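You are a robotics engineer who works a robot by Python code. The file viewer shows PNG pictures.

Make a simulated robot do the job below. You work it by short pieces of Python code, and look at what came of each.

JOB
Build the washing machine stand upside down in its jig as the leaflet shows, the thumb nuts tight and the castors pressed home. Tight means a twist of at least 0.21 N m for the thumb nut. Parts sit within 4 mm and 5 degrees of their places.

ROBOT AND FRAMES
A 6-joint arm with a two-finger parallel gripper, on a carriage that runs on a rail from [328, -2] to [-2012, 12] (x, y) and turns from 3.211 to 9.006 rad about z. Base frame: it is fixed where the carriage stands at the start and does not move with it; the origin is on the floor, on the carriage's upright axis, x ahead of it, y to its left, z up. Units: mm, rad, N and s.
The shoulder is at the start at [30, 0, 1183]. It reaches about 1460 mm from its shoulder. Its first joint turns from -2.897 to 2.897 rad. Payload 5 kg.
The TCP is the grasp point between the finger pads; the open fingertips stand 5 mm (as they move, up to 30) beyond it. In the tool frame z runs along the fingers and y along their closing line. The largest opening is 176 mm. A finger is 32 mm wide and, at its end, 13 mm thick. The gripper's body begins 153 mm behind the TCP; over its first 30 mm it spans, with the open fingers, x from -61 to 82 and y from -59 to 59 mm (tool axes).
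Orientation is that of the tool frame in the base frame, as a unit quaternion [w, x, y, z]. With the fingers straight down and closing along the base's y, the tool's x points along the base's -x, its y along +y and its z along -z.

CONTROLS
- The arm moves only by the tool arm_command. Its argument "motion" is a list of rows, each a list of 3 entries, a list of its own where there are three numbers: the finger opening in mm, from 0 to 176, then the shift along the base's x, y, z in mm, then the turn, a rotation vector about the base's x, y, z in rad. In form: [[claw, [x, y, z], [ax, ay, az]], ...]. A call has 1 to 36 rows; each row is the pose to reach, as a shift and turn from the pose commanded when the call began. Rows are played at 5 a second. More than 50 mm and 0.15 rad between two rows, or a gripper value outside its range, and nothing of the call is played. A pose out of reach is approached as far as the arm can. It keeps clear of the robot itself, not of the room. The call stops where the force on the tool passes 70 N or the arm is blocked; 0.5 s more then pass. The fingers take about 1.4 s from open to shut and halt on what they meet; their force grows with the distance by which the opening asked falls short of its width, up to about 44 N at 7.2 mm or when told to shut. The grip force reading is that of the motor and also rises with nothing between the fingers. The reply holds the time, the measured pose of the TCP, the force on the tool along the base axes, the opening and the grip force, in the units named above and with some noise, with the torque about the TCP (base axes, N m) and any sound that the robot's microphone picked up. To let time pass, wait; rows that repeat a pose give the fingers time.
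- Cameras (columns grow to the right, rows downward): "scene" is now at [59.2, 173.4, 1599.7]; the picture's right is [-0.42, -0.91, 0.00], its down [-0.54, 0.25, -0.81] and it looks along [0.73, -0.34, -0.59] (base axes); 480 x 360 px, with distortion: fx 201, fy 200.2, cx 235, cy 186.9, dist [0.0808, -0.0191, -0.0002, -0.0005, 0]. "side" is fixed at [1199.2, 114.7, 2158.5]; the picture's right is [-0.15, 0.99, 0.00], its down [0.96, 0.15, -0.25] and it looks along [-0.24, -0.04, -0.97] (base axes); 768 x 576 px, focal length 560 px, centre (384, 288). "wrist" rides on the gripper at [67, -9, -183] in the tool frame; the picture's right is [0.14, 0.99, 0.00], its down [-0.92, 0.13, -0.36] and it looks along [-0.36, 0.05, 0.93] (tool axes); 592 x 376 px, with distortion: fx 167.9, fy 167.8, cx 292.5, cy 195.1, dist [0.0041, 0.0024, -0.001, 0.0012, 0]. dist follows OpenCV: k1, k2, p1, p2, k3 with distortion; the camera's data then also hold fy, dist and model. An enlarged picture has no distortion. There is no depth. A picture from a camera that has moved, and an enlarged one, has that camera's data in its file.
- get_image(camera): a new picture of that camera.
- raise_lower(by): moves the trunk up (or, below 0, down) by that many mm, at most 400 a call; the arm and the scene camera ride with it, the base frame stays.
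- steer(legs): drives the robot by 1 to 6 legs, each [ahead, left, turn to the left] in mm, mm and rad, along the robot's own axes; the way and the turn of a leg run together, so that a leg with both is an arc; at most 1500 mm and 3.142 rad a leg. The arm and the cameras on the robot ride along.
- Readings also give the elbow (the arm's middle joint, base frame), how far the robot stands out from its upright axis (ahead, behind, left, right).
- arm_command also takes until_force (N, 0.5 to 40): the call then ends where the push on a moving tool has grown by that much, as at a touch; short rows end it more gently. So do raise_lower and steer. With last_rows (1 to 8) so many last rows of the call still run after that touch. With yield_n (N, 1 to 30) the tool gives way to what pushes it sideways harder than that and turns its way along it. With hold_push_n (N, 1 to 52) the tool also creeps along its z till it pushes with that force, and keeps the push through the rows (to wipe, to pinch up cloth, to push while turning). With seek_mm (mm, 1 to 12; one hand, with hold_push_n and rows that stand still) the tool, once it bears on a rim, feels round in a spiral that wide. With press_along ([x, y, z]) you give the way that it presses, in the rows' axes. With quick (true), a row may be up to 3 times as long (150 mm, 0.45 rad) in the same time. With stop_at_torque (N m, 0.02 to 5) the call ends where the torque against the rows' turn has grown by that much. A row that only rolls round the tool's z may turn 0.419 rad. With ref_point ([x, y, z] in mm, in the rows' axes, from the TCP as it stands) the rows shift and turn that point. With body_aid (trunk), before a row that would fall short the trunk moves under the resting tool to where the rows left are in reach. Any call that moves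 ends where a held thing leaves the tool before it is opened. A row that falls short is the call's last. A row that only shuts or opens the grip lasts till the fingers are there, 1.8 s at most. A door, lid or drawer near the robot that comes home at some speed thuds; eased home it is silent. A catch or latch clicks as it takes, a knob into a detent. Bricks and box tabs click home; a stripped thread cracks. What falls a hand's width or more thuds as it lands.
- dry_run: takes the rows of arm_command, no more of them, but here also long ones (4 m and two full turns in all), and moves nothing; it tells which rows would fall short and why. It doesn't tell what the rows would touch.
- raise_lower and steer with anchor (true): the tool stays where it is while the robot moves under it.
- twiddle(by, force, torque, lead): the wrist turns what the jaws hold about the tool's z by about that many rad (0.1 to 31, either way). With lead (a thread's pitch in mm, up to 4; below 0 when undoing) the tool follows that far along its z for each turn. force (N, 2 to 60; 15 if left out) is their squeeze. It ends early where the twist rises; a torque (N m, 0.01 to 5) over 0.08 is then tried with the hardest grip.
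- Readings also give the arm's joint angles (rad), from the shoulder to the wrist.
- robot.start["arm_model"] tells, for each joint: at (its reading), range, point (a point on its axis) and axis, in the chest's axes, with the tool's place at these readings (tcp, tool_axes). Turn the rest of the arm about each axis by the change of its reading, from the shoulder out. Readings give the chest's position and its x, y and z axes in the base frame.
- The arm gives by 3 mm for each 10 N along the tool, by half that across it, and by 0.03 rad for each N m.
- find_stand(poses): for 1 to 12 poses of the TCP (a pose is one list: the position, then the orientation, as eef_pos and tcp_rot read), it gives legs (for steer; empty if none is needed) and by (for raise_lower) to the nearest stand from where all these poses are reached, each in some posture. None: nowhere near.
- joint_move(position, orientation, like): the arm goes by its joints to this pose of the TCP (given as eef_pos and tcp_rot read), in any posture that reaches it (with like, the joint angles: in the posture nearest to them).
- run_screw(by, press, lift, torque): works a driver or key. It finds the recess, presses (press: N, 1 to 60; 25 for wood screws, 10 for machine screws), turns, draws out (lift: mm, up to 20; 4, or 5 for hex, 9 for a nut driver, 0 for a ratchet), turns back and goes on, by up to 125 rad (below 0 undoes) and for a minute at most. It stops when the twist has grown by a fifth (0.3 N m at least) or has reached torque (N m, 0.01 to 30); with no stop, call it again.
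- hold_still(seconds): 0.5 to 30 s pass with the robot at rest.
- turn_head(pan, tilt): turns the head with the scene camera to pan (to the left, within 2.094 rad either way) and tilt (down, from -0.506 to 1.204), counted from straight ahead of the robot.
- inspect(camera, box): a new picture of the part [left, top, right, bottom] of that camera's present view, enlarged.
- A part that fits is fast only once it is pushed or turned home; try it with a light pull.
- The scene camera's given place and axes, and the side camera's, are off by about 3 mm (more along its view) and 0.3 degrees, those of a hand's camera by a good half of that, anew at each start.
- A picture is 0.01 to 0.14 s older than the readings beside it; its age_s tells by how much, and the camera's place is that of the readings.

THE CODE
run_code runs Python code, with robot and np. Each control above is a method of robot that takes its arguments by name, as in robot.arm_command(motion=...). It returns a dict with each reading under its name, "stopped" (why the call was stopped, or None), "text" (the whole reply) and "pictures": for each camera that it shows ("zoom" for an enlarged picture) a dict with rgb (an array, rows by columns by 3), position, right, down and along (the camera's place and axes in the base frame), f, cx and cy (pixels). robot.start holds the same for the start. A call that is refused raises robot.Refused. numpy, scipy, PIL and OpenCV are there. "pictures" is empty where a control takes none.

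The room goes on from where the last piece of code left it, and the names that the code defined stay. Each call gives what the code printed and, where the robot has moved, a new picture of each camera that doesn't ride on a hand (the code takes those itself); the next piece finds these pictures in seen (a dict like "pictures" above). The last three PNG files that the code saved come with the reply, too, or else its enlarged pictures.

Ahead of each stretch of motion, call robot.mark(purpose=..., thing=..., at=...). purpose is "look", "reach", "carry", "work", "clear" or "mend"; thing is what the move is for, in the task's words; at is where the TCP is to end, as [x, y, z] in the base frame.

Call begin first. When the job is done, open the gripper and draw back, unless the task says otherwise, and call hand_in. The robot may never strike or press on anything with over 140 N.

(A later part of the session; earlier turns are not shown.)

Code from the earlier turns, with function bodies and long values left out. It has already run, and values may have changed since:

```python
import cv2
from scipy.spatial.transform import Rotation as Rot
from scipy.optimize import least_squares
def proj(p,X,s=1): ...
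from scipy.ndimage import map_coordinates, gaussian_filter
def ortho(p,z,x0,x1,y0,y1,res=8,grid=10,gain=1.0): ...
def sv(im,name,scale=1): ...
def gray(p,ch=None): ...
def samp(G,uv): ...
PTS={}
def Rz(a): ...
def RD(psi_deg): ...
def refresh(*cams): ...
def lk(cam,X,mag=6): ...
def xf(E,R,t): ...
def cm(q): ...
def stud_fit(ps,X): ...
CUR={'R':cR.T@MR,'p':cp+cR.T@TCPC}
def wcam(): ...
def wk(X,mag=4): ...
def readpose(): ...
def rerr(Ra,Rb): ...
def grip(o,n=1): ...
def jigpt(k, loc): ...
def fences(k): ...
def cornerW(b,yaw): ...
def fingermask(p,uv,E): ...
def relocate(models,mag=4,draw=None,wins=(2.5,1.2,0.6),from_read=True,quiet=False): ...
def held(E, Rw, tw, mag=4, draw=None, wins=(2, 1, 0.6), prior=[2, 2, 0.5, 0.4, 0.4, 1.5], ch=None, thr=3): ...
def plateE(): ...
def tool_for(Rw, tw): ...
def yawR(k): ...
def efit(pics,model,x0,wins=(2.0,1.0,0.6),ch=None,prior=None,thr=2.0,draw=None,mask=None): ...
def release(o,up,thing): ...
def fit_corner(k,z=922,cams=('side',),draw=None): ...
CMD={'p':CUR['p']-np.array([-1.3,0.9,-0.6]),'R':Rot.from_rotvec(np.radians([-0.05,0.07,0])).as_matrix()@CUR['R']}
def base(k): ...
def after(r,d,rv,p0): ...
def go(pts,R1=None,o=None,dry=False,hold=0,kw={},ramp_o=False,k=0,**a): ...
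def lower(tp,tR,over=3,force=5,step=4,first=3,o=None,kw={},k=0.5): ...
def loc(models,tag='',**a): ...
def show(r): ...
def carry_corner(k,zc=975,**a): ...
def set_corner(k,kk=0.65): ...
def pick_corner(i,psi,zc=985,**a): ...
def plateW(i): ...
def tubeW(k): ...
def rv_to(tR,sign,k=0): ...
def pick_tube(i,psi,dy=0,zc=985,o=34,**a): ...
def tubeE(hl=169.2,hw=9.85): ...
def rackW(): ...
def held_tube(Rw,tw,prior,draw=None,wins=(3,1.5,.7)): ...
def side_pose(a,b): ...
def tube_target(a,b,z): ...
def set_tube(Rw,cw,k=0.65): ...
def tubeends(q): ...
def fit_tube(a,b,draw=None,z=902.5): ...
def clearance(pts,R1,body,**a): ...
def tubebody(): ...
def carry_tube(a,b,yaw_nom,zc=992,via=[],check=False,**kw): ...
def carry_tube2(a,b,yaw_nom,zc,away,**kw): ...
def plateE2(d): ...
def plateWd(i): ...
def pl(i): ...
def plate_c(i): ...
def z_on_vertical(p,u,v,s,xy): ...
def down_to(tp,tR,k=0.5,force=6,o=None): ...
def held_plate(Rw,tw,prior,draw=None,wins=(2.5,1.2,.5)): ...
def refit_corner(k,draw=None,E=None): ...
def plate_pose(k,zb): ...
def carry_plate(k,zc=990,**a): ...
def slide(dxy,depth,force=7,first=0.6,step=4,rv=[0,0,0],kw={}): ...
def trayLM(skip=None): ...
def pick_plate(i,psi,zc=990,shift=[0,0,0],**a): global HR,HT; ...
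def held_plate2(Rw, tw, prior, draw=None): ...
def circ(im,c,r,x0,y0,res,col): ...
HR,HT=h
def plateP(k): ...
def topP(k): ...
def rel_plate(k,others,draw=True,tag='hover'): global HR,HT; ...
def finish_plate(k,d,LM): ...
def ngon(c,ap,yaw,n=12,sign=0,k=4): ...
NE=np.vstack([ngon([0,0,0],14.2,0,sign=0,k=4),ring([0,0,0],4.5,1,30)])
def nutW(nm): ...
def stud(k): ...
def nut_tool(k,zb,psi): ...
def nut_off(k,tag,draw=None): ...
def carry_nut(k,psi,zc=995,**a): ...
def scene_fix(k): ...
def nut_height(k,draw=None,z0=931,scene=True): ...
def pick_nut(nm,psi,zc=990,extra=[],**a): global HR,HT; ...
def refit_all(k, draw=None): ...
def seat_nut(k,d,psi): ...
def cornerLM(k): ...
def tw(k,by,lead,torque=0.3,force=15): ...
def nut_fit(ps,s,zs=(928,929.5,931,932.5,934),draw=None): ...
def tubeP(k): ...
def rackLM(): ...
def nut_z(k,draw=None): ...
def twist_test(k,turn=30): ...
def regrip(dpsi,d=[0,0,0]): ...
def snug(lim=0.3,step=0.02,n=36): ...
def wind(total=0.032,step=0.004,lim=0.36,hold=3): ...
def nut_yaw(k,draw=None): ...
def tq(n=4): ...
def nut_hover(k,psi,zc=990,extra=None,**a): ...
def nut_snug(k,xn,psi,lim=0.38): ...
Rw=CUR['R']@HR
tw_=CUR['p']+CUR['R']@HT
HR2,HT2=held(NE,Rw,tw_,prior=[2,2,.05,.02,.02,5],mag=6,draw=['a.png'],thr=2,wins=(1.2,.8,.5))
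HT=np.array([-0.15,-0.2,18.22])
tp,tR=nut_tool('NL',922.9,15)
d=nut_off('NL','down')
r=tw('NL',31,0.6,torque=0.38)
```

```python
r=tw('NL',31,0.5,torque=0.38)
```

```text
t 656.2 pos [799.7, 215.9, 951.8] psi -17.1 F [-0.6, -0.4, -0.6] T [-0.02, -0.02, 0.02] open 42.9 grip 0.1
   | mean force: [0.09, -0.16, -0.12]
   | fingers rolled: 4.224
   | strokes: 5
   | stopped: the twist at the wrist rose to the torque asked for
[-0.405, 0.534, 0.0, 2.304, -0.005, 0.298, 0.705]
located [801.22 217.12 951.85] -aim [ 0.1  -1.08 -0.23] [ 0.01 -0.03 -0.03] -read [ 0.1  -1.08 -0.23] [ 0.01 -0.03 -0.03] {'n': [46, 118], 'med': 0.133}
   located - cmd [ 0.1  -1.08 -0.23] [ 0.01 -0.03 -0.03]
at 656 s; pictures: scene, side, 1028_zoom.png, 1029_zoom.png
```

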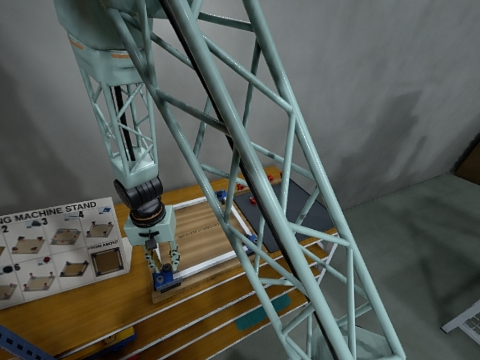

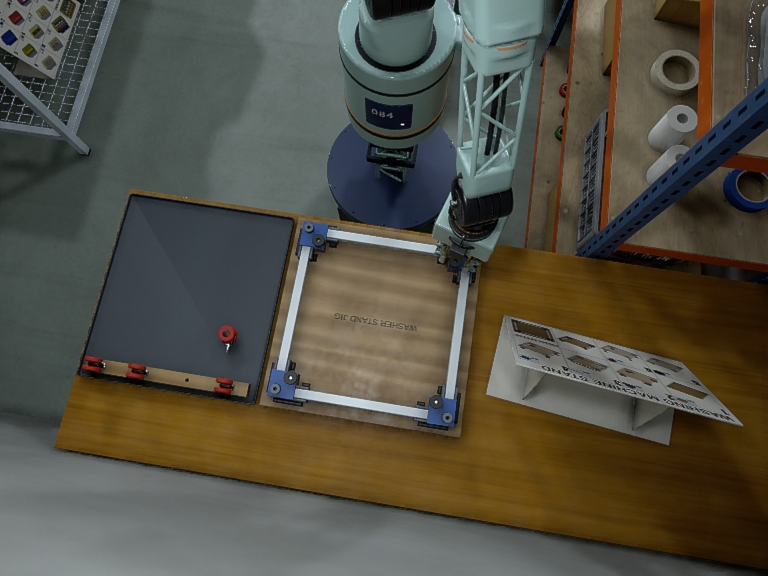

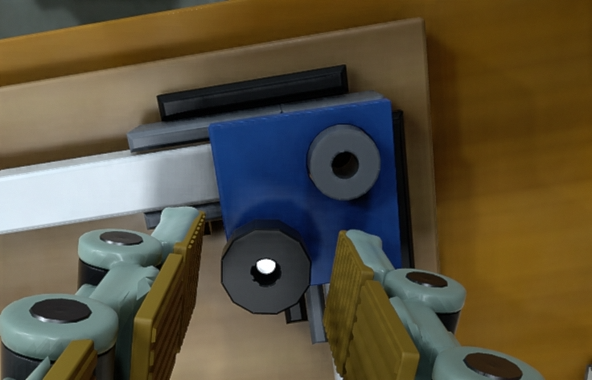

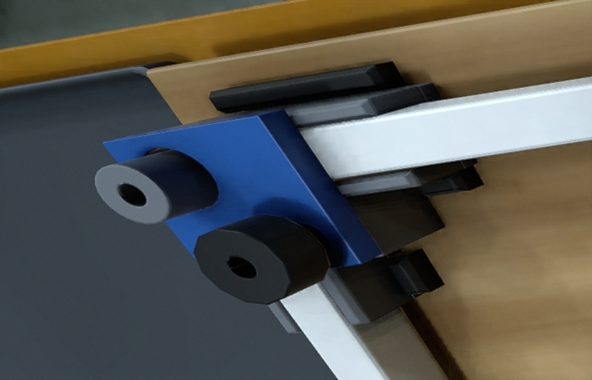

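```python
s=stud('NL'); pw=wk(s+[0,0,10],6); res=[]
for y0 in range(0,30,5):
    x,info=efit([pw],lambda q:xf(NE,Rz(np.radians(q[2])),[q[0],q[1],929.9]),[s[0],s[1],y0],wins=(2,1,.5),prior=[2,2,10],thr=1.5,mask=fingermask); res.append((info['med']/info['n'][0],x,info))
res.sort(key=lambda t:t[0]); xn=res[0][1]; print(xn,s,res[0][2],res[1][1],res[2][1])
r,t=nut_snug('NL',xn,-22)
x1=nut_yaw('NL',draw='a.png')
```

```text
[801.44 216.76  18.74] [800.82 217.78 921.7 ] {'n': [59], 'med': 0.084} [801.46 216.78  19.04] [801.47 216.75  18.63]
t 658.2 pos [800.7, 215.1, 947.9] psi -11.7 F [-0.3, -1.2, 0.2] T [0.0, -0.01, -0.03] open 28.7 grip 42.9
   read [801.12 216.58 948.09] -cmd [-0.32 -0.17  0.09] [ 0.34 -0.08 -0.32]
t 659.9 pos [800.7, 215.3, 947.6] psi -19.3 F [0.7, -2.1, 0.5] T [0.06, 0.02, -0.17] open 27.6 grip 40.2
   | stopped in row 6: the torque grew by the amount asked; the commanded pose is now the measured one
turned deg -7.647890002909321
nut yaw 18.11 18.36 {'n': [51], 'med': 0.072} psi -19.22 plate yaw -1.07 {'n': [16], 'med': 0.026}
at 660 s; pictures: scene, side, a.png
```

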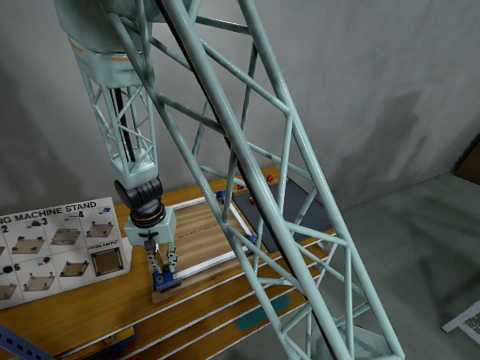

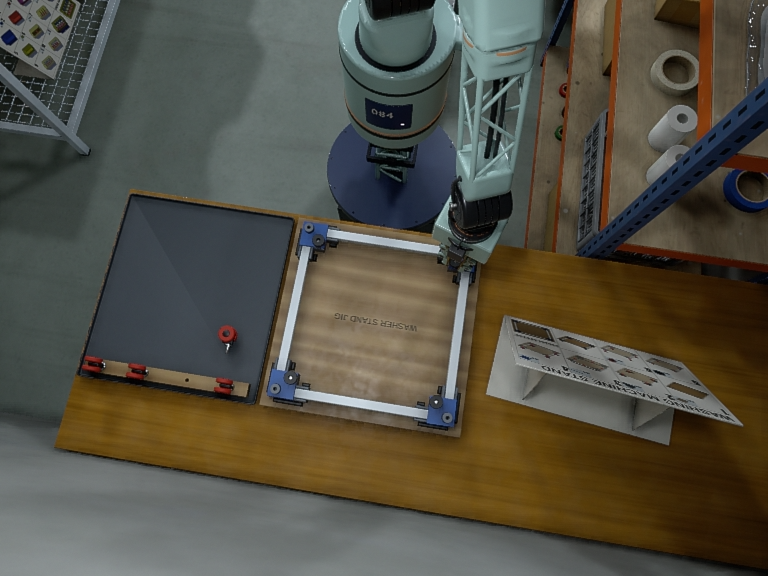

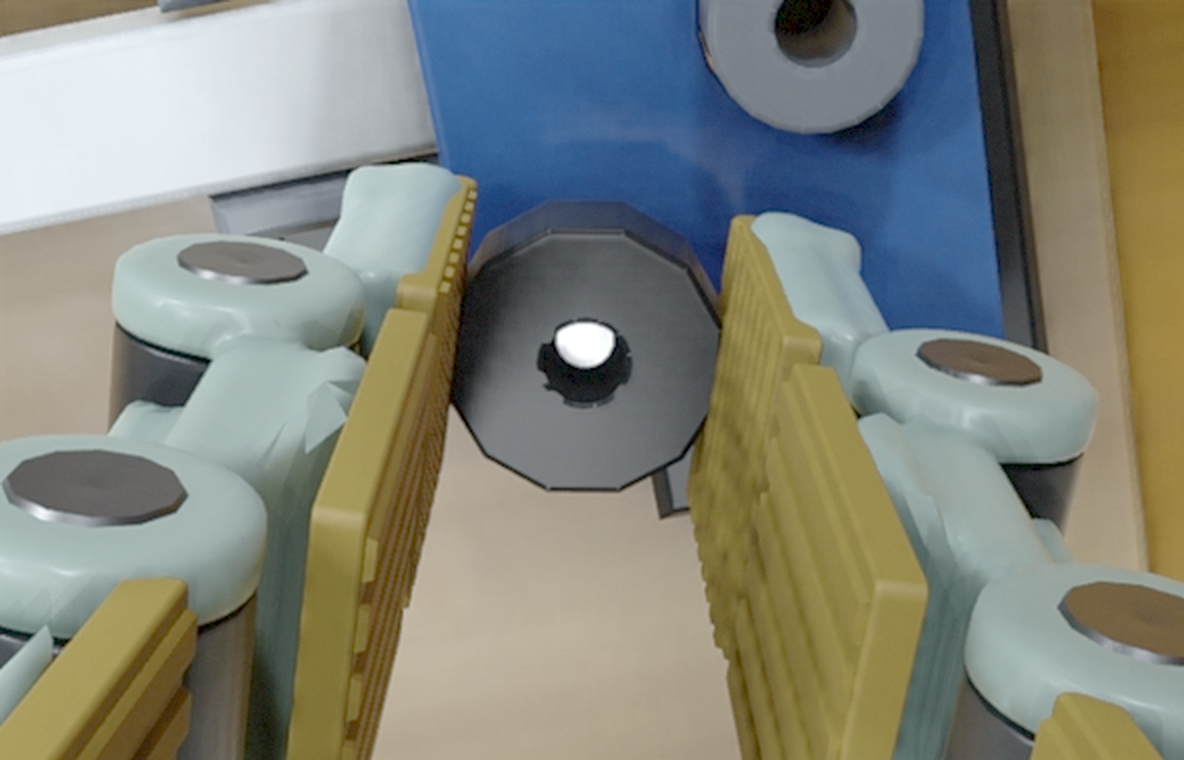

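```python
tq(8)
x1=nut_yaw('NL')
```

```text
[(660.4, -0.02, 0.728), (660.9, 0.0, 0.726), (661.4, -0.04, 0.731), (662.0, 0.01, 0.73), (662.5, 0.0, 0.726), (663.0, 0.0, 0.728), (663.5, -0.04, 0.731), (664.0, -0.02, 0.728)]
nut yaw 18.43 18.34 {'n': [49], 'med': 0.073} psi -19.06 plate yaw -0.84 {'n': [19], 'med': 0.063}
at 664 s; pictures: scene, side, 1052_zoom.png
```

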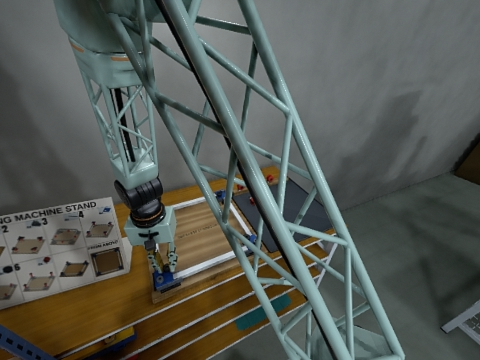

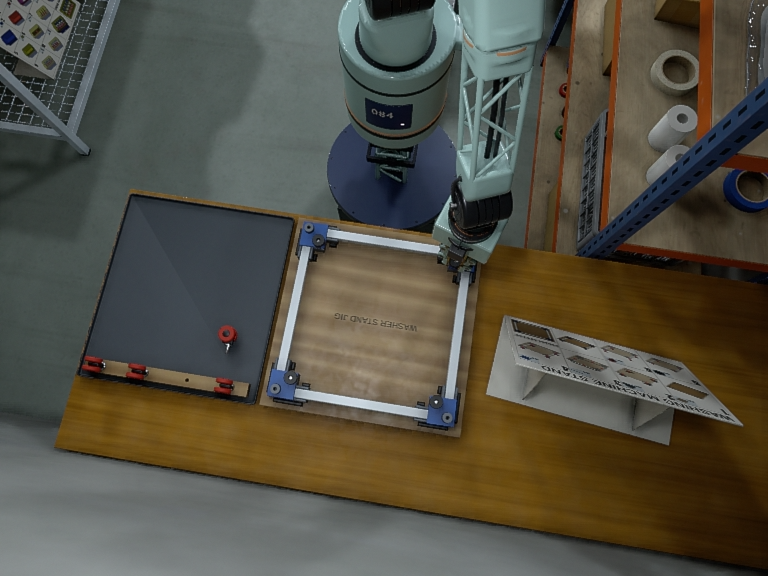

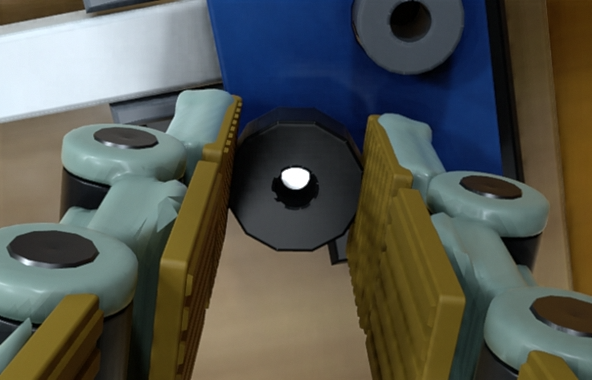

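```python
refresh()
ims=[]
for X in ([1158,-256,920],[1158,-456,920],[1158,-556,920],[1050,-276,880]):
    acc=[lk('side',X,10) for i in range(2)]; p=acc[0]; ims.append(cv2.resize(np.mean([q['rgb'] for q in acc],0).astype(np.uint8),(768,576)))
im=np.vstack([np.hstack(ims[:2]),np.hstack(ims[2:])]); sv((255*(im/255.)**0.7).astype(np.uint8),'a.png')
ims=[]
for X in ([1158,-256,910],[1158,-456,910],[1158,-556,910],[1050,-276,880]):
    acc=[lk('scene',X,14) for i in range(2)]; p=acc[0]; ims.append(cv2.resize(np.mean([q['rgb'] for q in acc],0).astype(np.uint8),(640,480)))
im=np.vstack([np.hstack(ims[:2]),np.hstack(ims[2:])]); sv((255*(im/255.)**0.7).astype(np.uint8),'b.png')
```

```text
at 664 s; pictures: a.png, b.png
```

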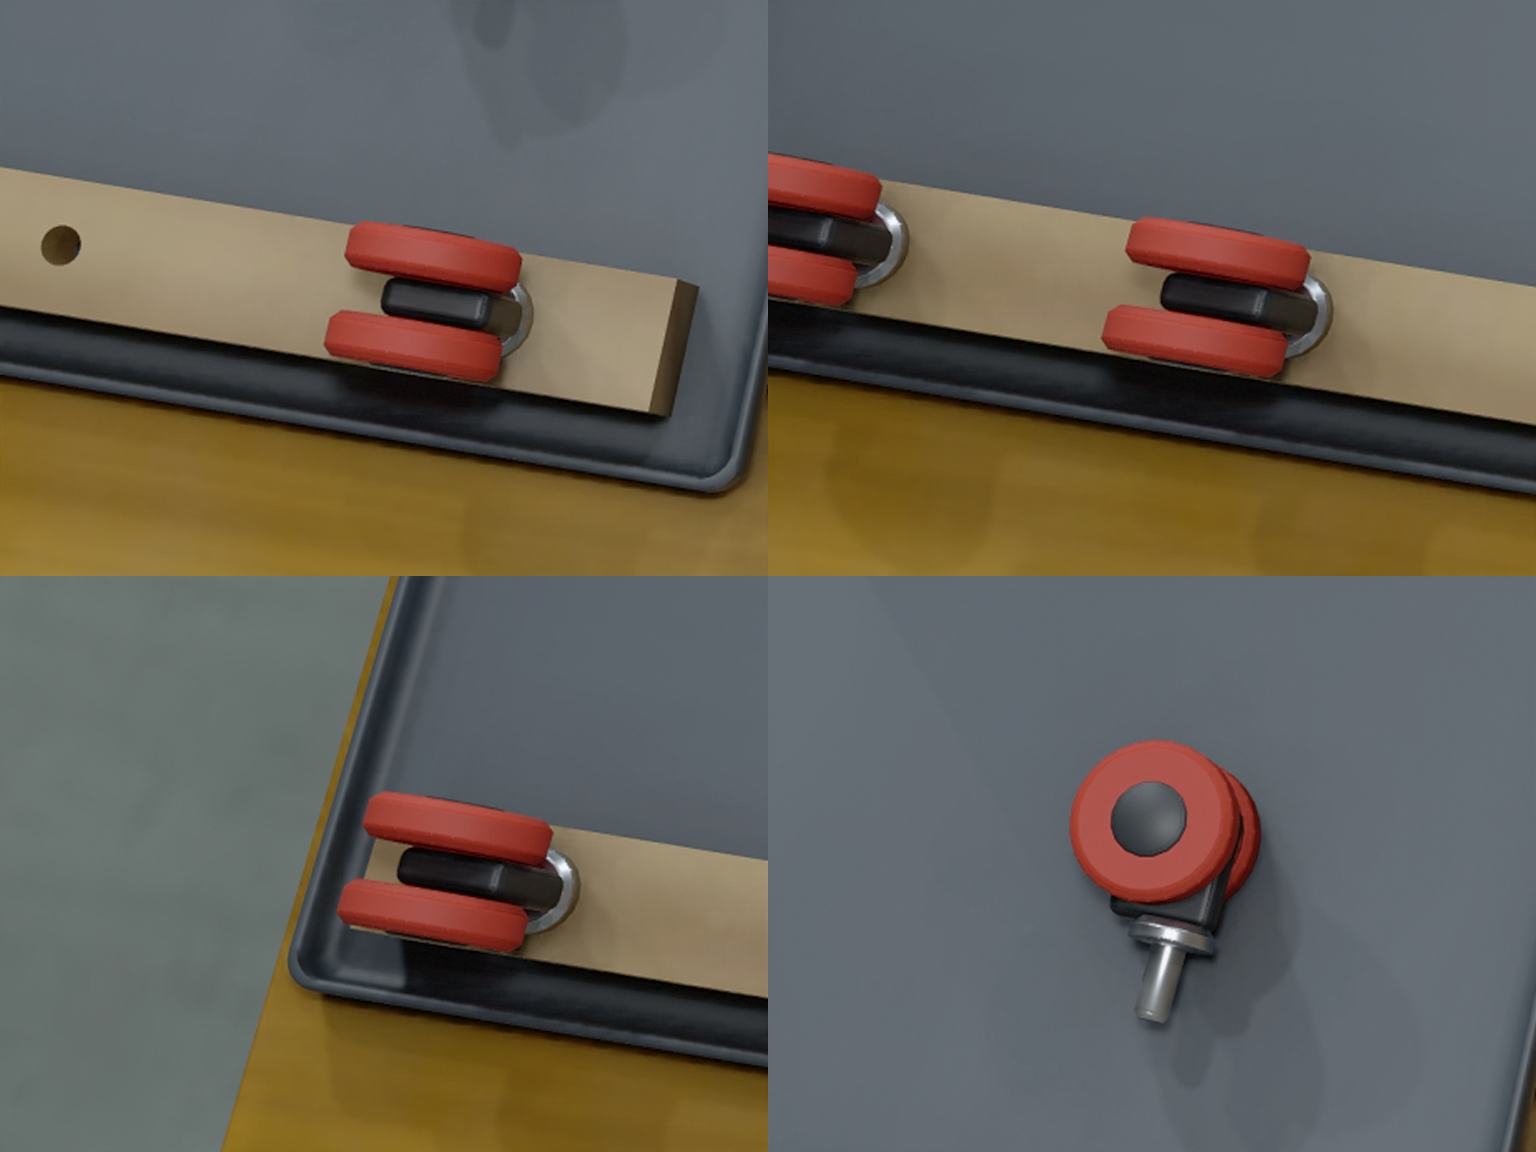

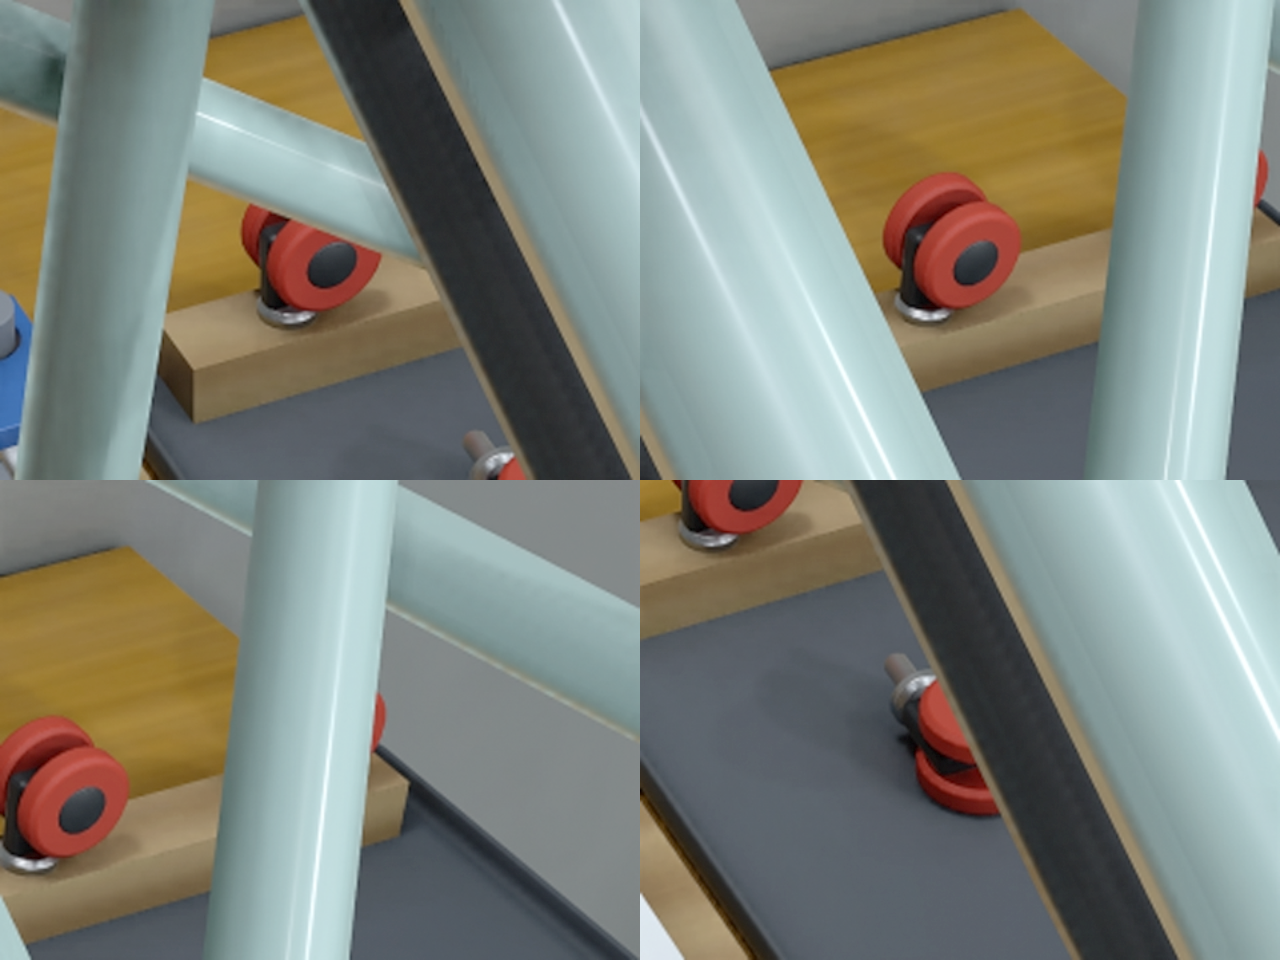

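```python
def avg(cam,X,mag,n=3):
    acc=[lk(cam,X,mag) for i in range(n)]; p=dict(acc[0]); p['rgb']=np.mean([q['rgb'] for q in acc],0).round().astype(np.uint8); return p
pL=avg('side',[1052,-276,880],10)
a=ortho(pL,888,1010,1100,-310,-245,res=10,grid=5,gain=1.3); b=ortho(pL,873,1010,1100,-310,-245,res=10,grid=5,gain=1.3)
sv(np.hstack([np.array(a),np.array(b)]),'a.png')
```

```text
at 664 s; pictures: a.png
```

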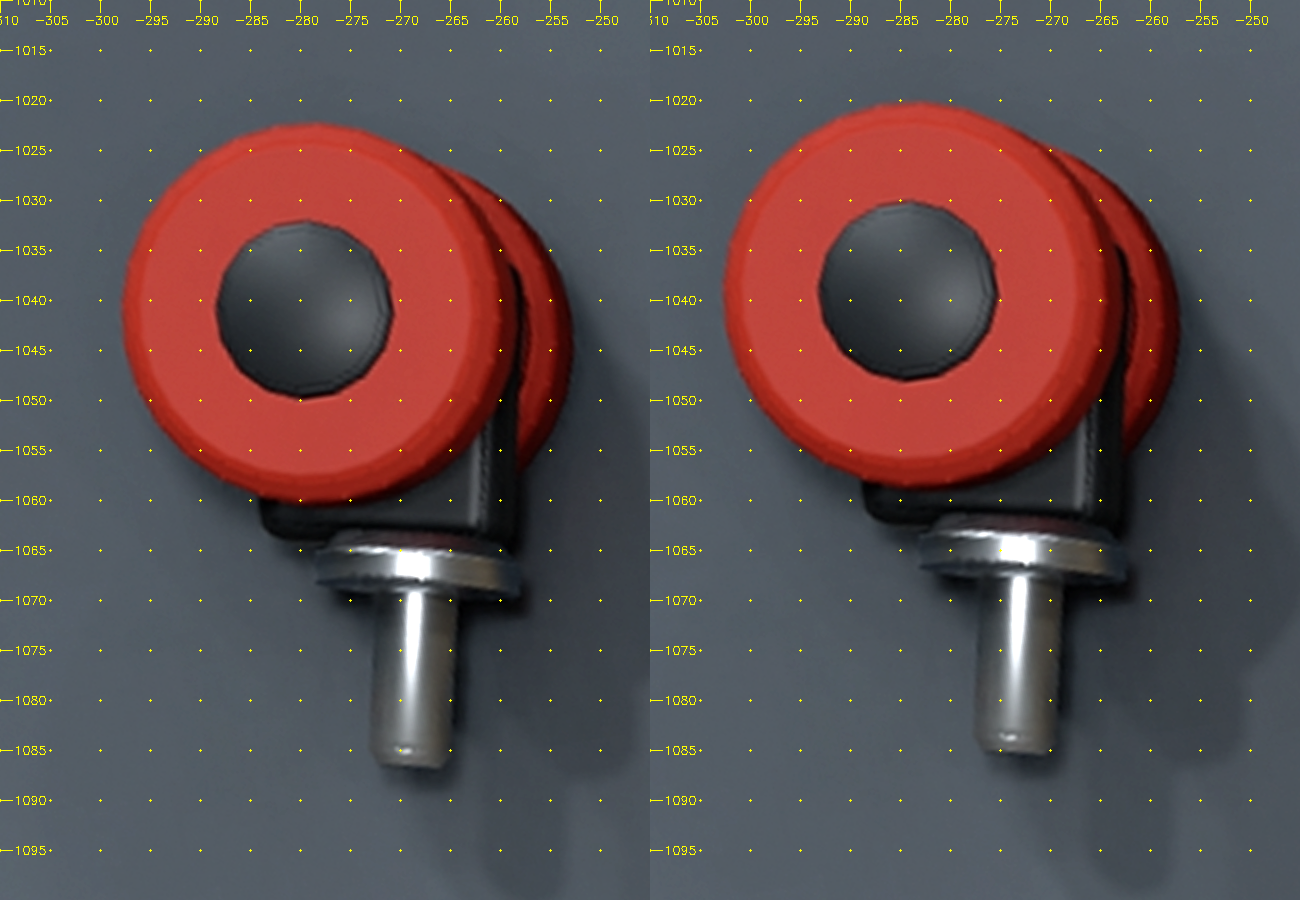

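```python
CS=dict(Rw=18.7,c=1.8,W=30.,g=5.,t=6.3,h=26.4,rc=10.2,tc=4.,rs=4.,L=18.,rh=8.8)
TH=np.arange(48)*2*np.pi/48
def wheel_pts(S,sg):
    out=[]
    for x,r in ((S['W']/2,S['Rw']-S['c']),(S['W']/2-S['c'],S['Rw']),(S['g']+S['c'],S['Rw']),(S['g'],S['Rw']-S['c'])):
        out.append(np.stack([np.full(48,sg*x),-S['t']+r*np.cos(TH),S['h']+r*np.sin(TH)],1))
    return np.vstack(out)
def cyl_pts(r,zs): return np.vstack([np.stack([r*np.cos(TH),r*np.sin(TH),np.full(48,z)],1) for z in zs])
def hub_pts(S,sg): return np.stack([np.full(48,sg*S['W']/2),-S['t']+S['rh']*np.cos(TH),S['h']+S['rh']*np.sin(TH)],1)
from scipy.spatial import ConvexHull
def hull(p,X):
    uv=proj(p,X); H=ConvexHull(uv); return uv[H.vertices],H.equations
def sdist(eq,uv): return (uv@eq[:,:2].T+eq[:,2]).max(1)
def hsample(V,step):
    V2=np.vstack([V,V[:1]]); s=np.r_[0,np.cumsum(np.linalg.norm(np.diff(V2,axis=0),axis=1))]; u=np.arange(0,s[-1],step)
    f=lambda u:np.stack([np.interp(u%s[-1],s,V2[:,k]) for k in (0,1)],1)
    t=f(u+1.5)-f(u-1.5); t/=np.linalg.norm(t,axis=1)[:,None]; return f(u),np.stack([t[:,1],-t[:,0]],1)
RED=[1,-1,0]
def sfit(views,model,x0,prior,wins=(2.5,1.2,.7),draw=None,verbose=True):
    # model(x,i) -> list of dict(X,ch,sign,thr,hide=[indices],keep=fn) for view i
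    x=np.array(x0,float); x0=x.copy(); cache={}
    for w in wins:
        M=[]
        for i,p in enumerate(views):
            sol=model(x,i); hs=[hull(p,s['X']) for s in sol]
            for j,s in enumerate(sol):
                if s.get('thr') is None: continue
                key=(i,str(s['ch']))
                if key not in cache: cache[key]=gaussian_filter(gray(p,s['ch']),0.7)
                G=cache[key]; sc=np.linalg.norm(s['X'].mean(0)-p['position'])/p['f']
                uv,n=hsample(hs[j][0],max(3,1.0/sc)); ok=np.ones(len(uv),bool)
                for k in s.get('hide',[]): ok&=sdist(hs[k][1],uv)>0.9/sc
                ss=np.arange(-w,w+1e-6,.05)/sc; P=uv[:,None]+n[:,None]*ss[None,:,None]
                f=lambda Q:samp(G,Q.reshape(-1,2)).reshape(Q.shape[:-1]); e=max(.25/sc,.8)
                d=f(P+n[:,None]*e)-f(P-n[:,None]*e); d=np.abs(d) if s['sign']==0 else d*s['sign']
                k=d.argmax(1); m=P[np.arange(len(uv)),k]; H_,W_=G.shape
                ok&=(k>0)&(k<len(ss)-1)&(d.max(1)>s['thr'])&(m[:,0]>3)&(m[:,0]<W_-4)&(m[:,1]>3)&(m[:,1]<H_-4)
                if s.get('mask',True): ok&=fingermask(p,m,None)
                if s.get('keep'): ok&=s['keep'](uv,n)
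                M.append((i,j,m[ok],sc,uv,ok))
        fs=max(.12,w/5)
        def dat(q):
            sol={i:model(q,i) for i in range(len(views))}
            return np.concatenate([sdist(hull(views[i],sol[i][j]['X'])[1],m)*sc for i,j,m,sc,_,_ in M if len(m)])
        def res(q):
            r=dat(q); r=np.sign(r)*fs*np.sqrt(np.log1p((r/fs)**2)); return np.r_[r,(q-x0)/np.array(prior)*.25]
        x=least_squares(res,x,x_scale=np.minimum(np.array(prior),1.),diff_step=None,max_nfev=25).x
    info=dict(n=[len(m[2]) for m in M],med=round(float(np.median(np.abs(dat(x)))),3))
    if draw:
        ims=[]
        for i,p in enumerate(views):
            im=cv2.resize((255*(p['rgb']/255.)**.7).astype(np.uint8),None,fx=2,fy=2,interpolation=cv2.INTER_CUBIC); sol=model(x,i)
            for s in sol:
                uv,_=hsample(hull(p,s['X'])[0],4)
                for u,v in uv: cv2.circle(im,(int(round(2*u+.5)),int(round(2*v+.5))),1,(0,255,255),-1)
            for ii,j,m,_,_,_ in M:
                if ii==i:
                    for u,v in m: cv2.circle(im,(int(round(2*u+.5)),int(round(2*v+.5))),1,(0,255,0),-1)
            c=proj(p,np.vstack([s['X'] for s in sol])); cx,cy=(c.min(0)+c.max(0)); hw=int(max(c.max(0)-c.min(0))*1.25)+10
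            pad=np.pad(im,((hw,hw),(hw,hw),(0,0))); cx=int(np.clip(cx,0,im.shape[1])); cy=int(np.clip(cy,0,im.shape[0]))
            ims.append(cv2.resize(pad[cy:cy+2*hw,cx:cx+2*hw],(700,700),interpolation=cv2.INTER_AREA))
        while len(ims)%2 and len(ims)>1: ims.append(0*ims[0])
        sv(ims[0] if len(ims)==1 else np.vstack([np.hstack(ims[i:i+2]) for i in range(0,len(ims),2)]),draw)
    return x,info
def castor_solids(S,R,t,p,hub=False,collar=None,stem=None):
    T=lambda X:X@R.T+t; near=1 if (R.T@(p['position']-t))[0]>0 else -1
    sol=[dict(X=T(wheel_pts(S,near)),ch=RED,sign=-1,thr=8,hide=[1]),dict(X=T(wheel_pts(S,-near)),ch=RED,sign=-1,thr=8,hide=[0,4]),
         dict(X=T(cyl_pts(S['rc'],(0,S['tc']))),ch=None,sign=0,thr=collar,hide=[0,1,4,3]),
         dict(X=T(np.vstack([cyl_pts(S['rs'],(0,-S['L']+.8)),cyl_pts(S['rs']-.8,(-S['L'],))])),ch=None,sign=0,thr=stem,hide=[0,1,2,4]),
         dict(X=T(np.array([[a,b,c] for a in (-4.5,4.5) for b in (-15,8) for c in (S['tc'],S['h']+6)])),thr=None)]
    if hub: sol.append(dict(X=T(hub_pts(S,near)),ch=RED,sign=1,thr=8))
    return sol
rv3=lambda v:Rot.from_rotvec(np.radians(v)).as_matrix()
RLY=rv3([0,-90,0])
rk=PTS['rack']; RK={n:rk+Rz(np.radians(-0.4))@[0,dy,0] for n,dy in (('c1',100),('c2',-100),('c3',-200))}
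views=[avg('side',RK[n]+[0,-6,25],10) for n in RK]+[pL]
names=['Rw','c','W','g','t','h','rh']
def mod(q,i):
    S=dict(CS); S.update({n:CS[n]+q[k] for k,n in enumerate(names)}); z=q[7+4*i:11+4*i]
    if i<3: return castor_solids(S,rv3([z[2],0,z[3]-.4]),list(RK.values())[i]+[z[0],z[1],0],views[i],collar=5)
    return castor_solids(S,rv3([0,0,z[3]-.4])@RLY,np.array([1067.3+z[0],-273.2+z[1],858+S['W']/2+z[2]]),views[i],hub=True,stem=2,collar=4)
x,info=sfit(views,mod,np.zeros(23),[2]*7+[1,1,1,3]*3+[2,2,.5,3],draw='a.png')
print({n:round(CS[n]+x[k],2) for k,n in enumerate(names)},x[7:].reshape(4,4),info)
```

```text
{'Rw': np.float64(18.92), 'c': np.float64(1.97), 'W': np.float64(29.3), 'g': np.float64(4.9), 't': np.float64(6.98), 'h': np.float64(25.85), 'rh': np.float64(8.83)} [[-0.15 -0.21  1.95  0.1 ]
 [-0.18 -1.46 -0.95  0.07]
 [-0.19 -1.65 -1.33  0.14]
 [-0.45 -0.09  0.01 -0.65]] {'n': [99, 68, 19, 108, 74, 17, 113, 76, 16, 65, 38, 10, 40, 58], 'med': 0.067}
at 664 s; pictures: a.png
```

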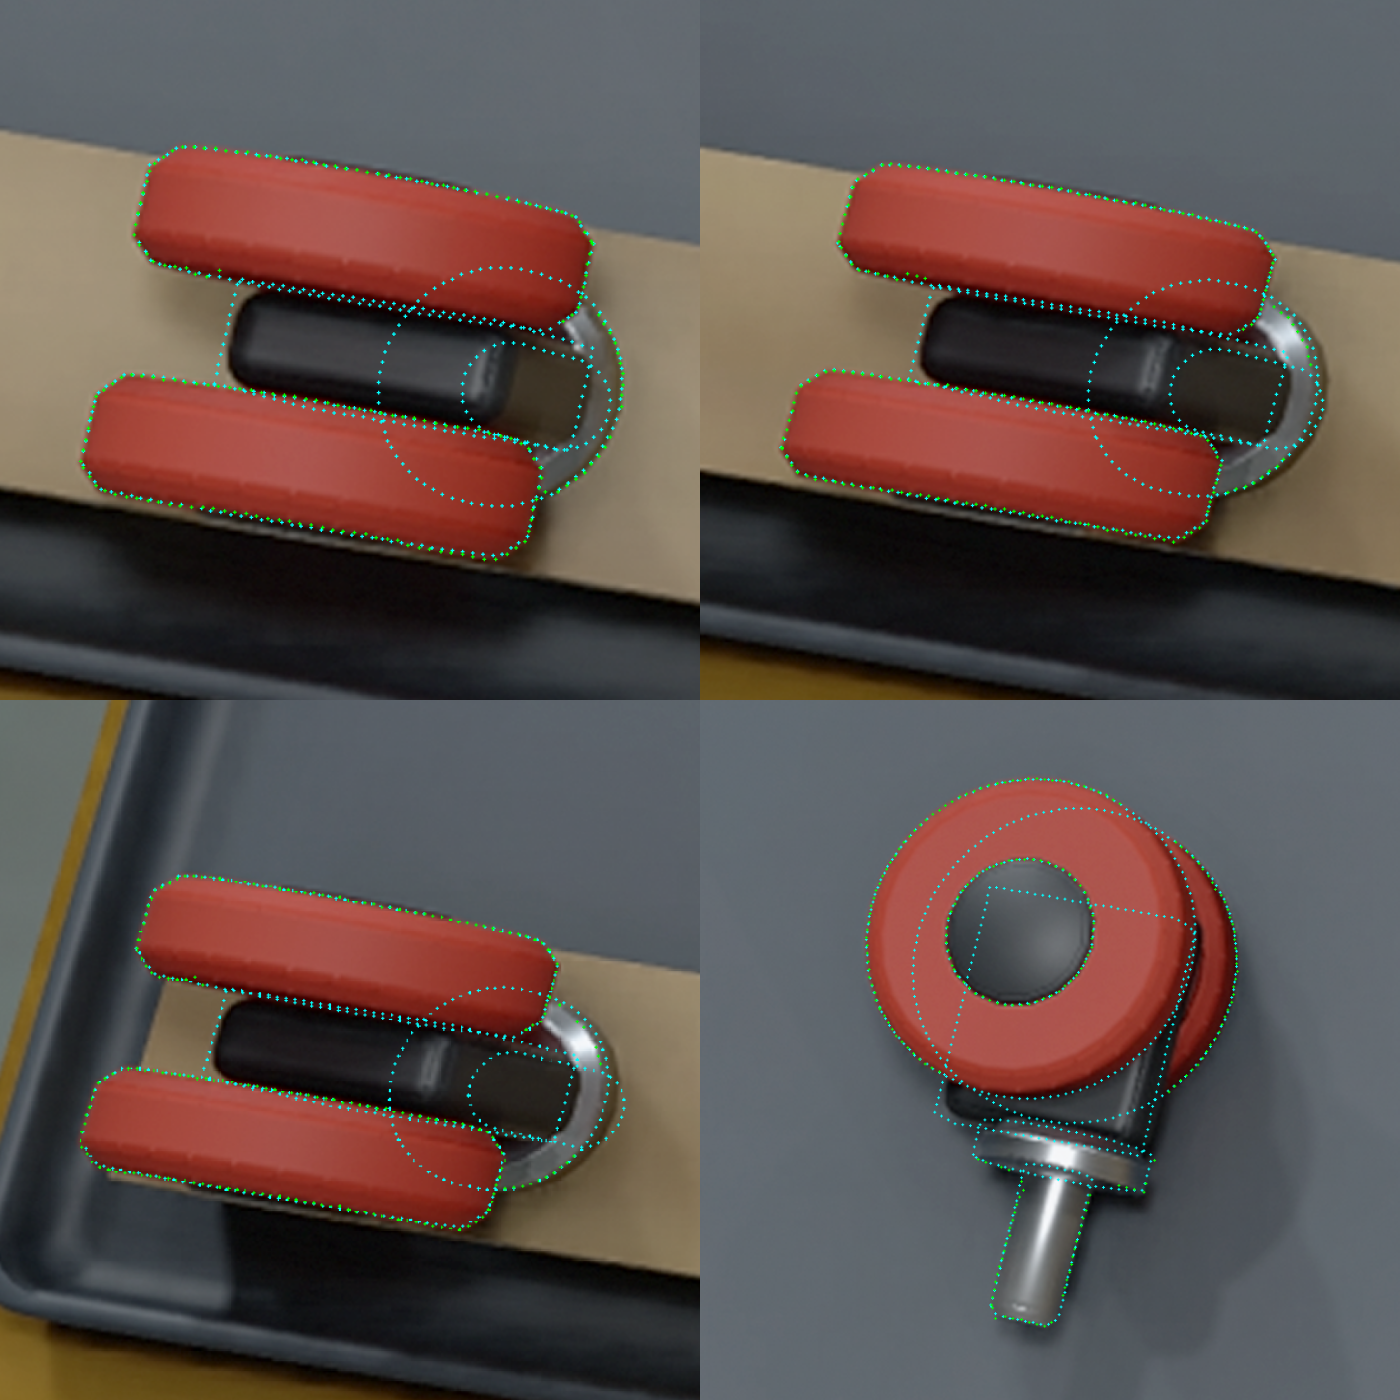

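```python
CS.update(Rw=18.95,c=2.0,W=29.4,g=4.9,t=7.0,h=25.9,rh=8.85,rc=10.0)
CA={}
for i,n in enumerate(RK):
    vs=[views[i]]+([avg('scene',RK[n]+[0,-6,20],10,2)] if n=='c2' else [])
    m=lambda q,j:castor_solids(CS,rv3([q[3],0,q[4]-.4]),RK[n]+q[:3],vs[j],hub=j==1)
    x,info=sfit(vs,m,[0,0,1,0,0],[1,.2,3,.5,3],draw='a.png' if n=='c2' else None); print(n,x,info)
    CA[n]=(rv3([x[3],0,x[4]-.4]),RK[n]+x[:3])
m=lambda q,j:castor_solids(CS,rv3([q[4],q[5],q[3]-.4])@RLY,np.array([1066.85,-273.3,872.7])+q[:3],pL,hub=True,stem=2,collar=4)
x,info=sfit([pL],m,np.zeros(6),[2,2,.3,3,.3,.5]); print(x,info)
CA['c4']=(rv3([x[4],x[5],x[3]-.4])@RLY,np.array([1066.85,-273.3,872.7])+x[:3]); print(CA['c4'])
for k in ('NR','FR','FL'): refit_all(k)
```

```text
c1 [-0.04 -0.13  2.29  0.38  0.04] {'n': [99, 68], 'med': 0.075}
c2 [-0.19 -0.51  0.07  1.36  0.02] {'n': [108, 72, 32, 21, 26], 'med': 0.097}
c3 [-0.1  -0.07  1.74  0.18  0.14] {'n': [113, 76], 'med': 0.083}
[ 0.07  0.03 -0.05 -0.61 -0.12 -0.15] {'n': [66, 38, 8, 40, 58], 'med': 0.051}
(array([[-0.  ,  0.02, -1.  ],
       [ 0.  ,  1.  ,  0.02],
       [ 1.  , -0.  , -0.  ]]), array([1066.92, -273.27,  872.65]))
NR [ 769.42 -132.85  923.     89.38] moved [ 0.16  0.56  0.   -0.12] off [0.03 0.73] {'n': [135], 'med': 0.072}
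FR [1148.42 -136.7   923.    179.23] moved [0.06 0.08 0.   0.01] off [-0.96 -0.48] {'n': [124], 'med': 0.097}
FL [1152.48  243.13  923.    -91.03] moved [-0.21 -1.07  0.   -0.5 ] off [ 0.46 -0.64] {'n': [132], 'med': 0.058}
at 664 s; pictures: a.png
```

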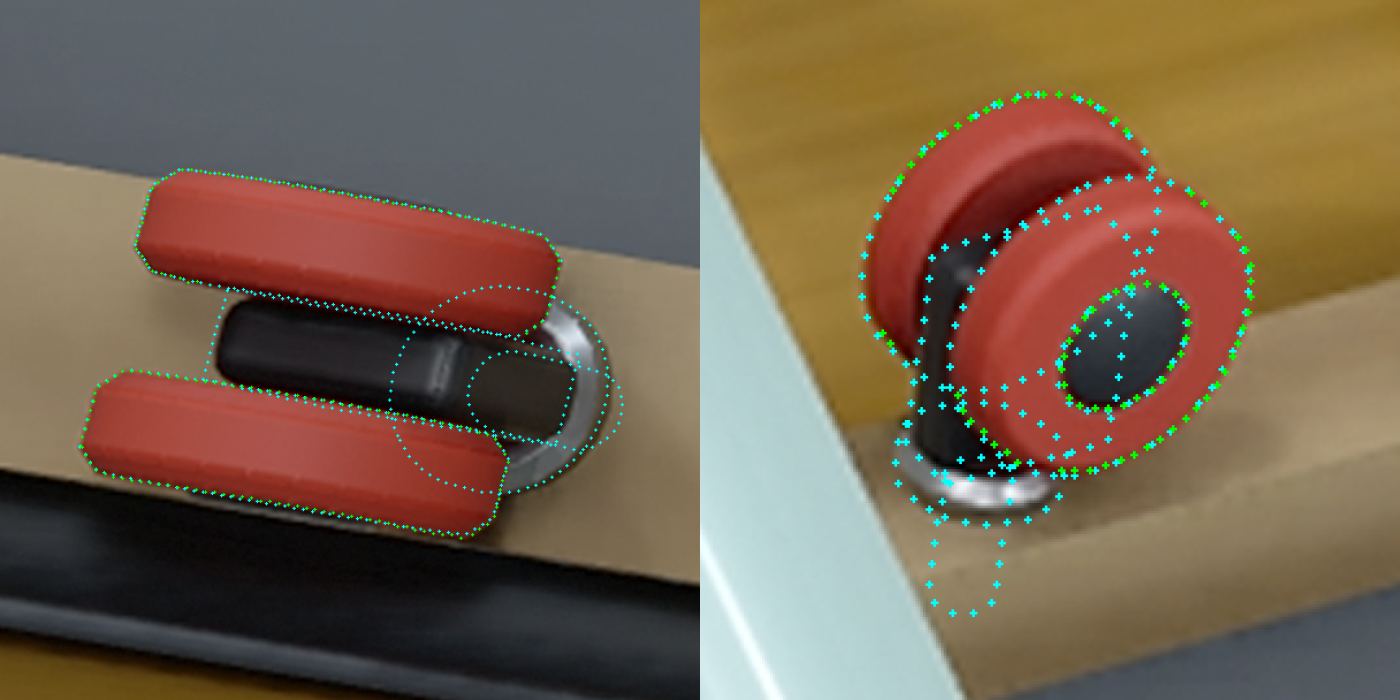

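```python
WC=np.array([0,-CS['t'],CS['h']])
def wheel_c(n): return CA[n][1]+CA[n][0]@WC
def cast_hover(n,psi,zc=1000,ext=[],**a):
    c=wheel_c(n); p0=CMD['p']
    robot.mark(purpose='reach',thing='castor',at=[round(c[0]),round(c[1]),round(c[2]+13)])
    go([[p0[0],p0[1],max(zc,p0[2]+25)],[c[0],c[1],zc],[c[0],c[1],c[2]+27]],RD(psi),o=48,**a)
def cast_fit(R,t,prior,draw='a.png',extra=[],collar=4,stem=None,hub=False,wins=(2,1,.6),mag=5):
    pw=wk(t+R@[0,0,12],mag); acc=[pw['rgb']]+[wk(t+R@[0,0,12],mag)['rgb'] for i in range(1)]; pw['rgb']=np.mean(acc,0).round().astype(np.uint8); vs=[pw]+extra
    c=t+R@WC
    def pose(q):
        R2=R@rv3(q[3:]); return R2,c+R@q[:3]-R2@WC
    x,info=sfit(vs,lambda q,j:castor_solids(CS,*pose(q),vs[j],collar=collar,stem=stem,hub=hub),np.zeros(6),prior,draw=draw,wins=wins)
    R2,t2=pose(x); print('castor change',x,info,'\n  collar',t2,'axis tilt',np.degrees(R2[:2,2]),'wheel in tool',CUR['R'].T@(t2+R2@WC-CUR['p'])); return R2,t2
release(42,40,'thumb nut')
cast_hover('c1',-90.4)
loc([rackW(),topP('FR')[:88],fences('FR')],'hover')
Rc,tc_=cast_fit(*CA['c1'],[1.5,1.5,1.5,1,.5,1])
```

```text
t 664.5 pos [800.8, 215.2, 947.6] psi -19.1 F [0.2, -1.0, 1.0] T [-0.03, -0.05, 0.0] open 42.0 grip 0.2
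   | mean force: [0.04, 0.04, -0.14]
t 668.6 pos [1156.7, -256.4, 933.6] psi -90.6 F [0.4, 0.6, -0.3] T [-0.11, 0.0, -0.01] open 47.8 grip 0.1
   read [1158.01 -255.29  933.99] -cmd [-0.61 -1.7  -0.48] [ 0.27  0.09 -0.03]
located [1157.79 -255.83  933.44] -aim [-0.21 -0.54 -0.55] [-0.01  0.05 -0.18] -read [-0.21 -0.54 -0.55] [-0.01  0.05 -0.18] {'n': [30, 154, 158], 'med': 0.103}
   located - cmd [-0.82 -2.24 -1.02] [ 0.26  0.14 -0.21]
castor change [ 0.01 -0.54 -1.1   1.89 -0.13 -0.11] {'n': [92, 65, 17], 'med': 0.076} 
  collar [1158.75 -246.1   880.76] axis tilt [-0.14 -2.27] wheel in tool [ 1.6   0.88 27.08]
at 669 s; pictures: scene, side, a.png
```

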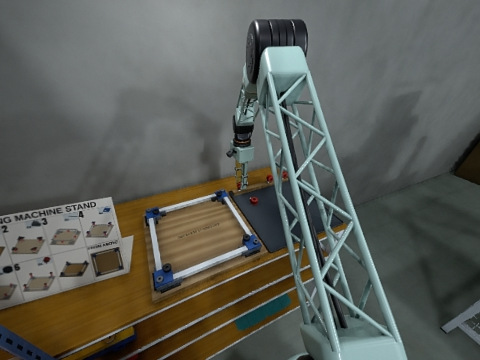

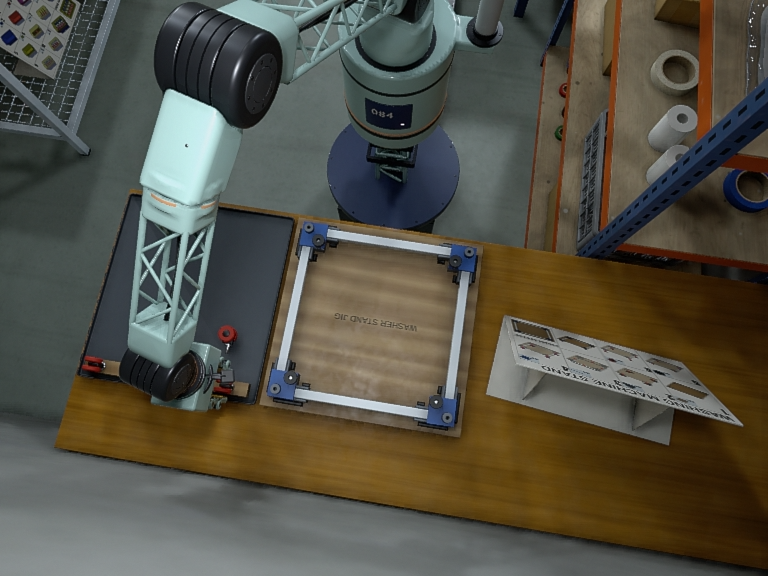

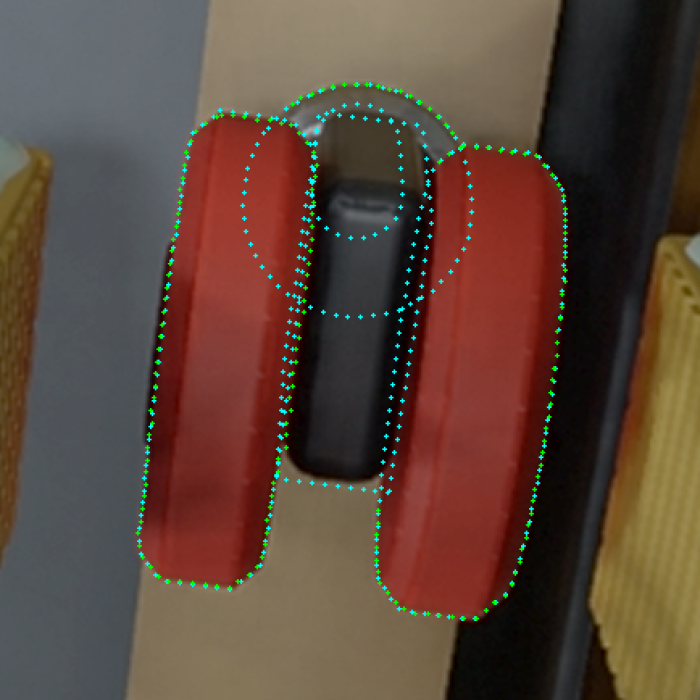

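```python
def cast_grip(Rc,tc,psi,zo=13.3,lm=None):
    global HR,HT
    c=tc+Rc@WC; tR=RD(psi); down_to(c+[0,0,zo],tR,k=0.85,force=6)
    r=grip(20); assert 26<r['opening']<34
    CUR['p'],CUR['R']=(CUR['p']+readpose()[0])/2,readpose()[1]
    if lm: loc(lm,'pick')
    R2,t2=cast_fit(Rc,tc,[1.5,1,.5,1,.5,1])
    HR,HT=CUR['R'].T@R2,CUR['R'].T@(t2-CUR['p']); print(HR,HT)
cast_grip(Rc,tc_,-90.4,lm=[rackW(),topP('FR')[:88],fences('FR')])
refresh('side'); refit_all('NL')
```

```text
t 669.7 pos [1159.4, -252.5, 920.7] psi -90.6 F [-0.1, -0.1, 1.0] T [-0.03, 0.01, -0.03] open 47.8 grip 0.0
   read [1159.63 -252.15  921.09] -cmd [0.31 0.06 0.55] [ 0.24  0.18 -0.25]
t 670.4 pos [1159.7, -252.7, 920.8] psi -90.5 F [0.8, 0.5, 1.1] T [0.06, -0.05, 0.01] open 29.8 grip 36.8
   | mean force: [0.44, 0.51, 1.04]
located [1159.26 -253.15  921.11] -aim [-1.26 -0.29  0.12] [0.02 0.04 0.01] -read [-1.26 -0.29  0.12] [0.02 0.04 0.01] {'n': [30, 155, 155], 'med': 0.088}
   located - cmd [-0.06 -0.93  0.58] [ 0.12 -0.04 -0.3 ]
castor change [ 0.53 -0.69 -0.13  0.33  0.39 -0.55] {'n': [62, 28, 18], 'med': 0.093} 
  collar [1159.17 -246.65  880.65] axis tilt [ 0.24 -2.6 ] wheel in tool [-1.64 -0.14 14.91]
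[[-0.01  1.   -0.05]
 [ 1.    0.01  0.01]
 [ 0.01 -0.05 -1.  ]] [ 6.57 -0.26 40.45]
NL [772.43 246.56 923.    -0.93] moved [ 0.42 -0.52  0.   -0.44] off [0.4  0.15] {'n': [138], 'med': 0.074}
at 670 s; pictures: scene, side, a.png
```

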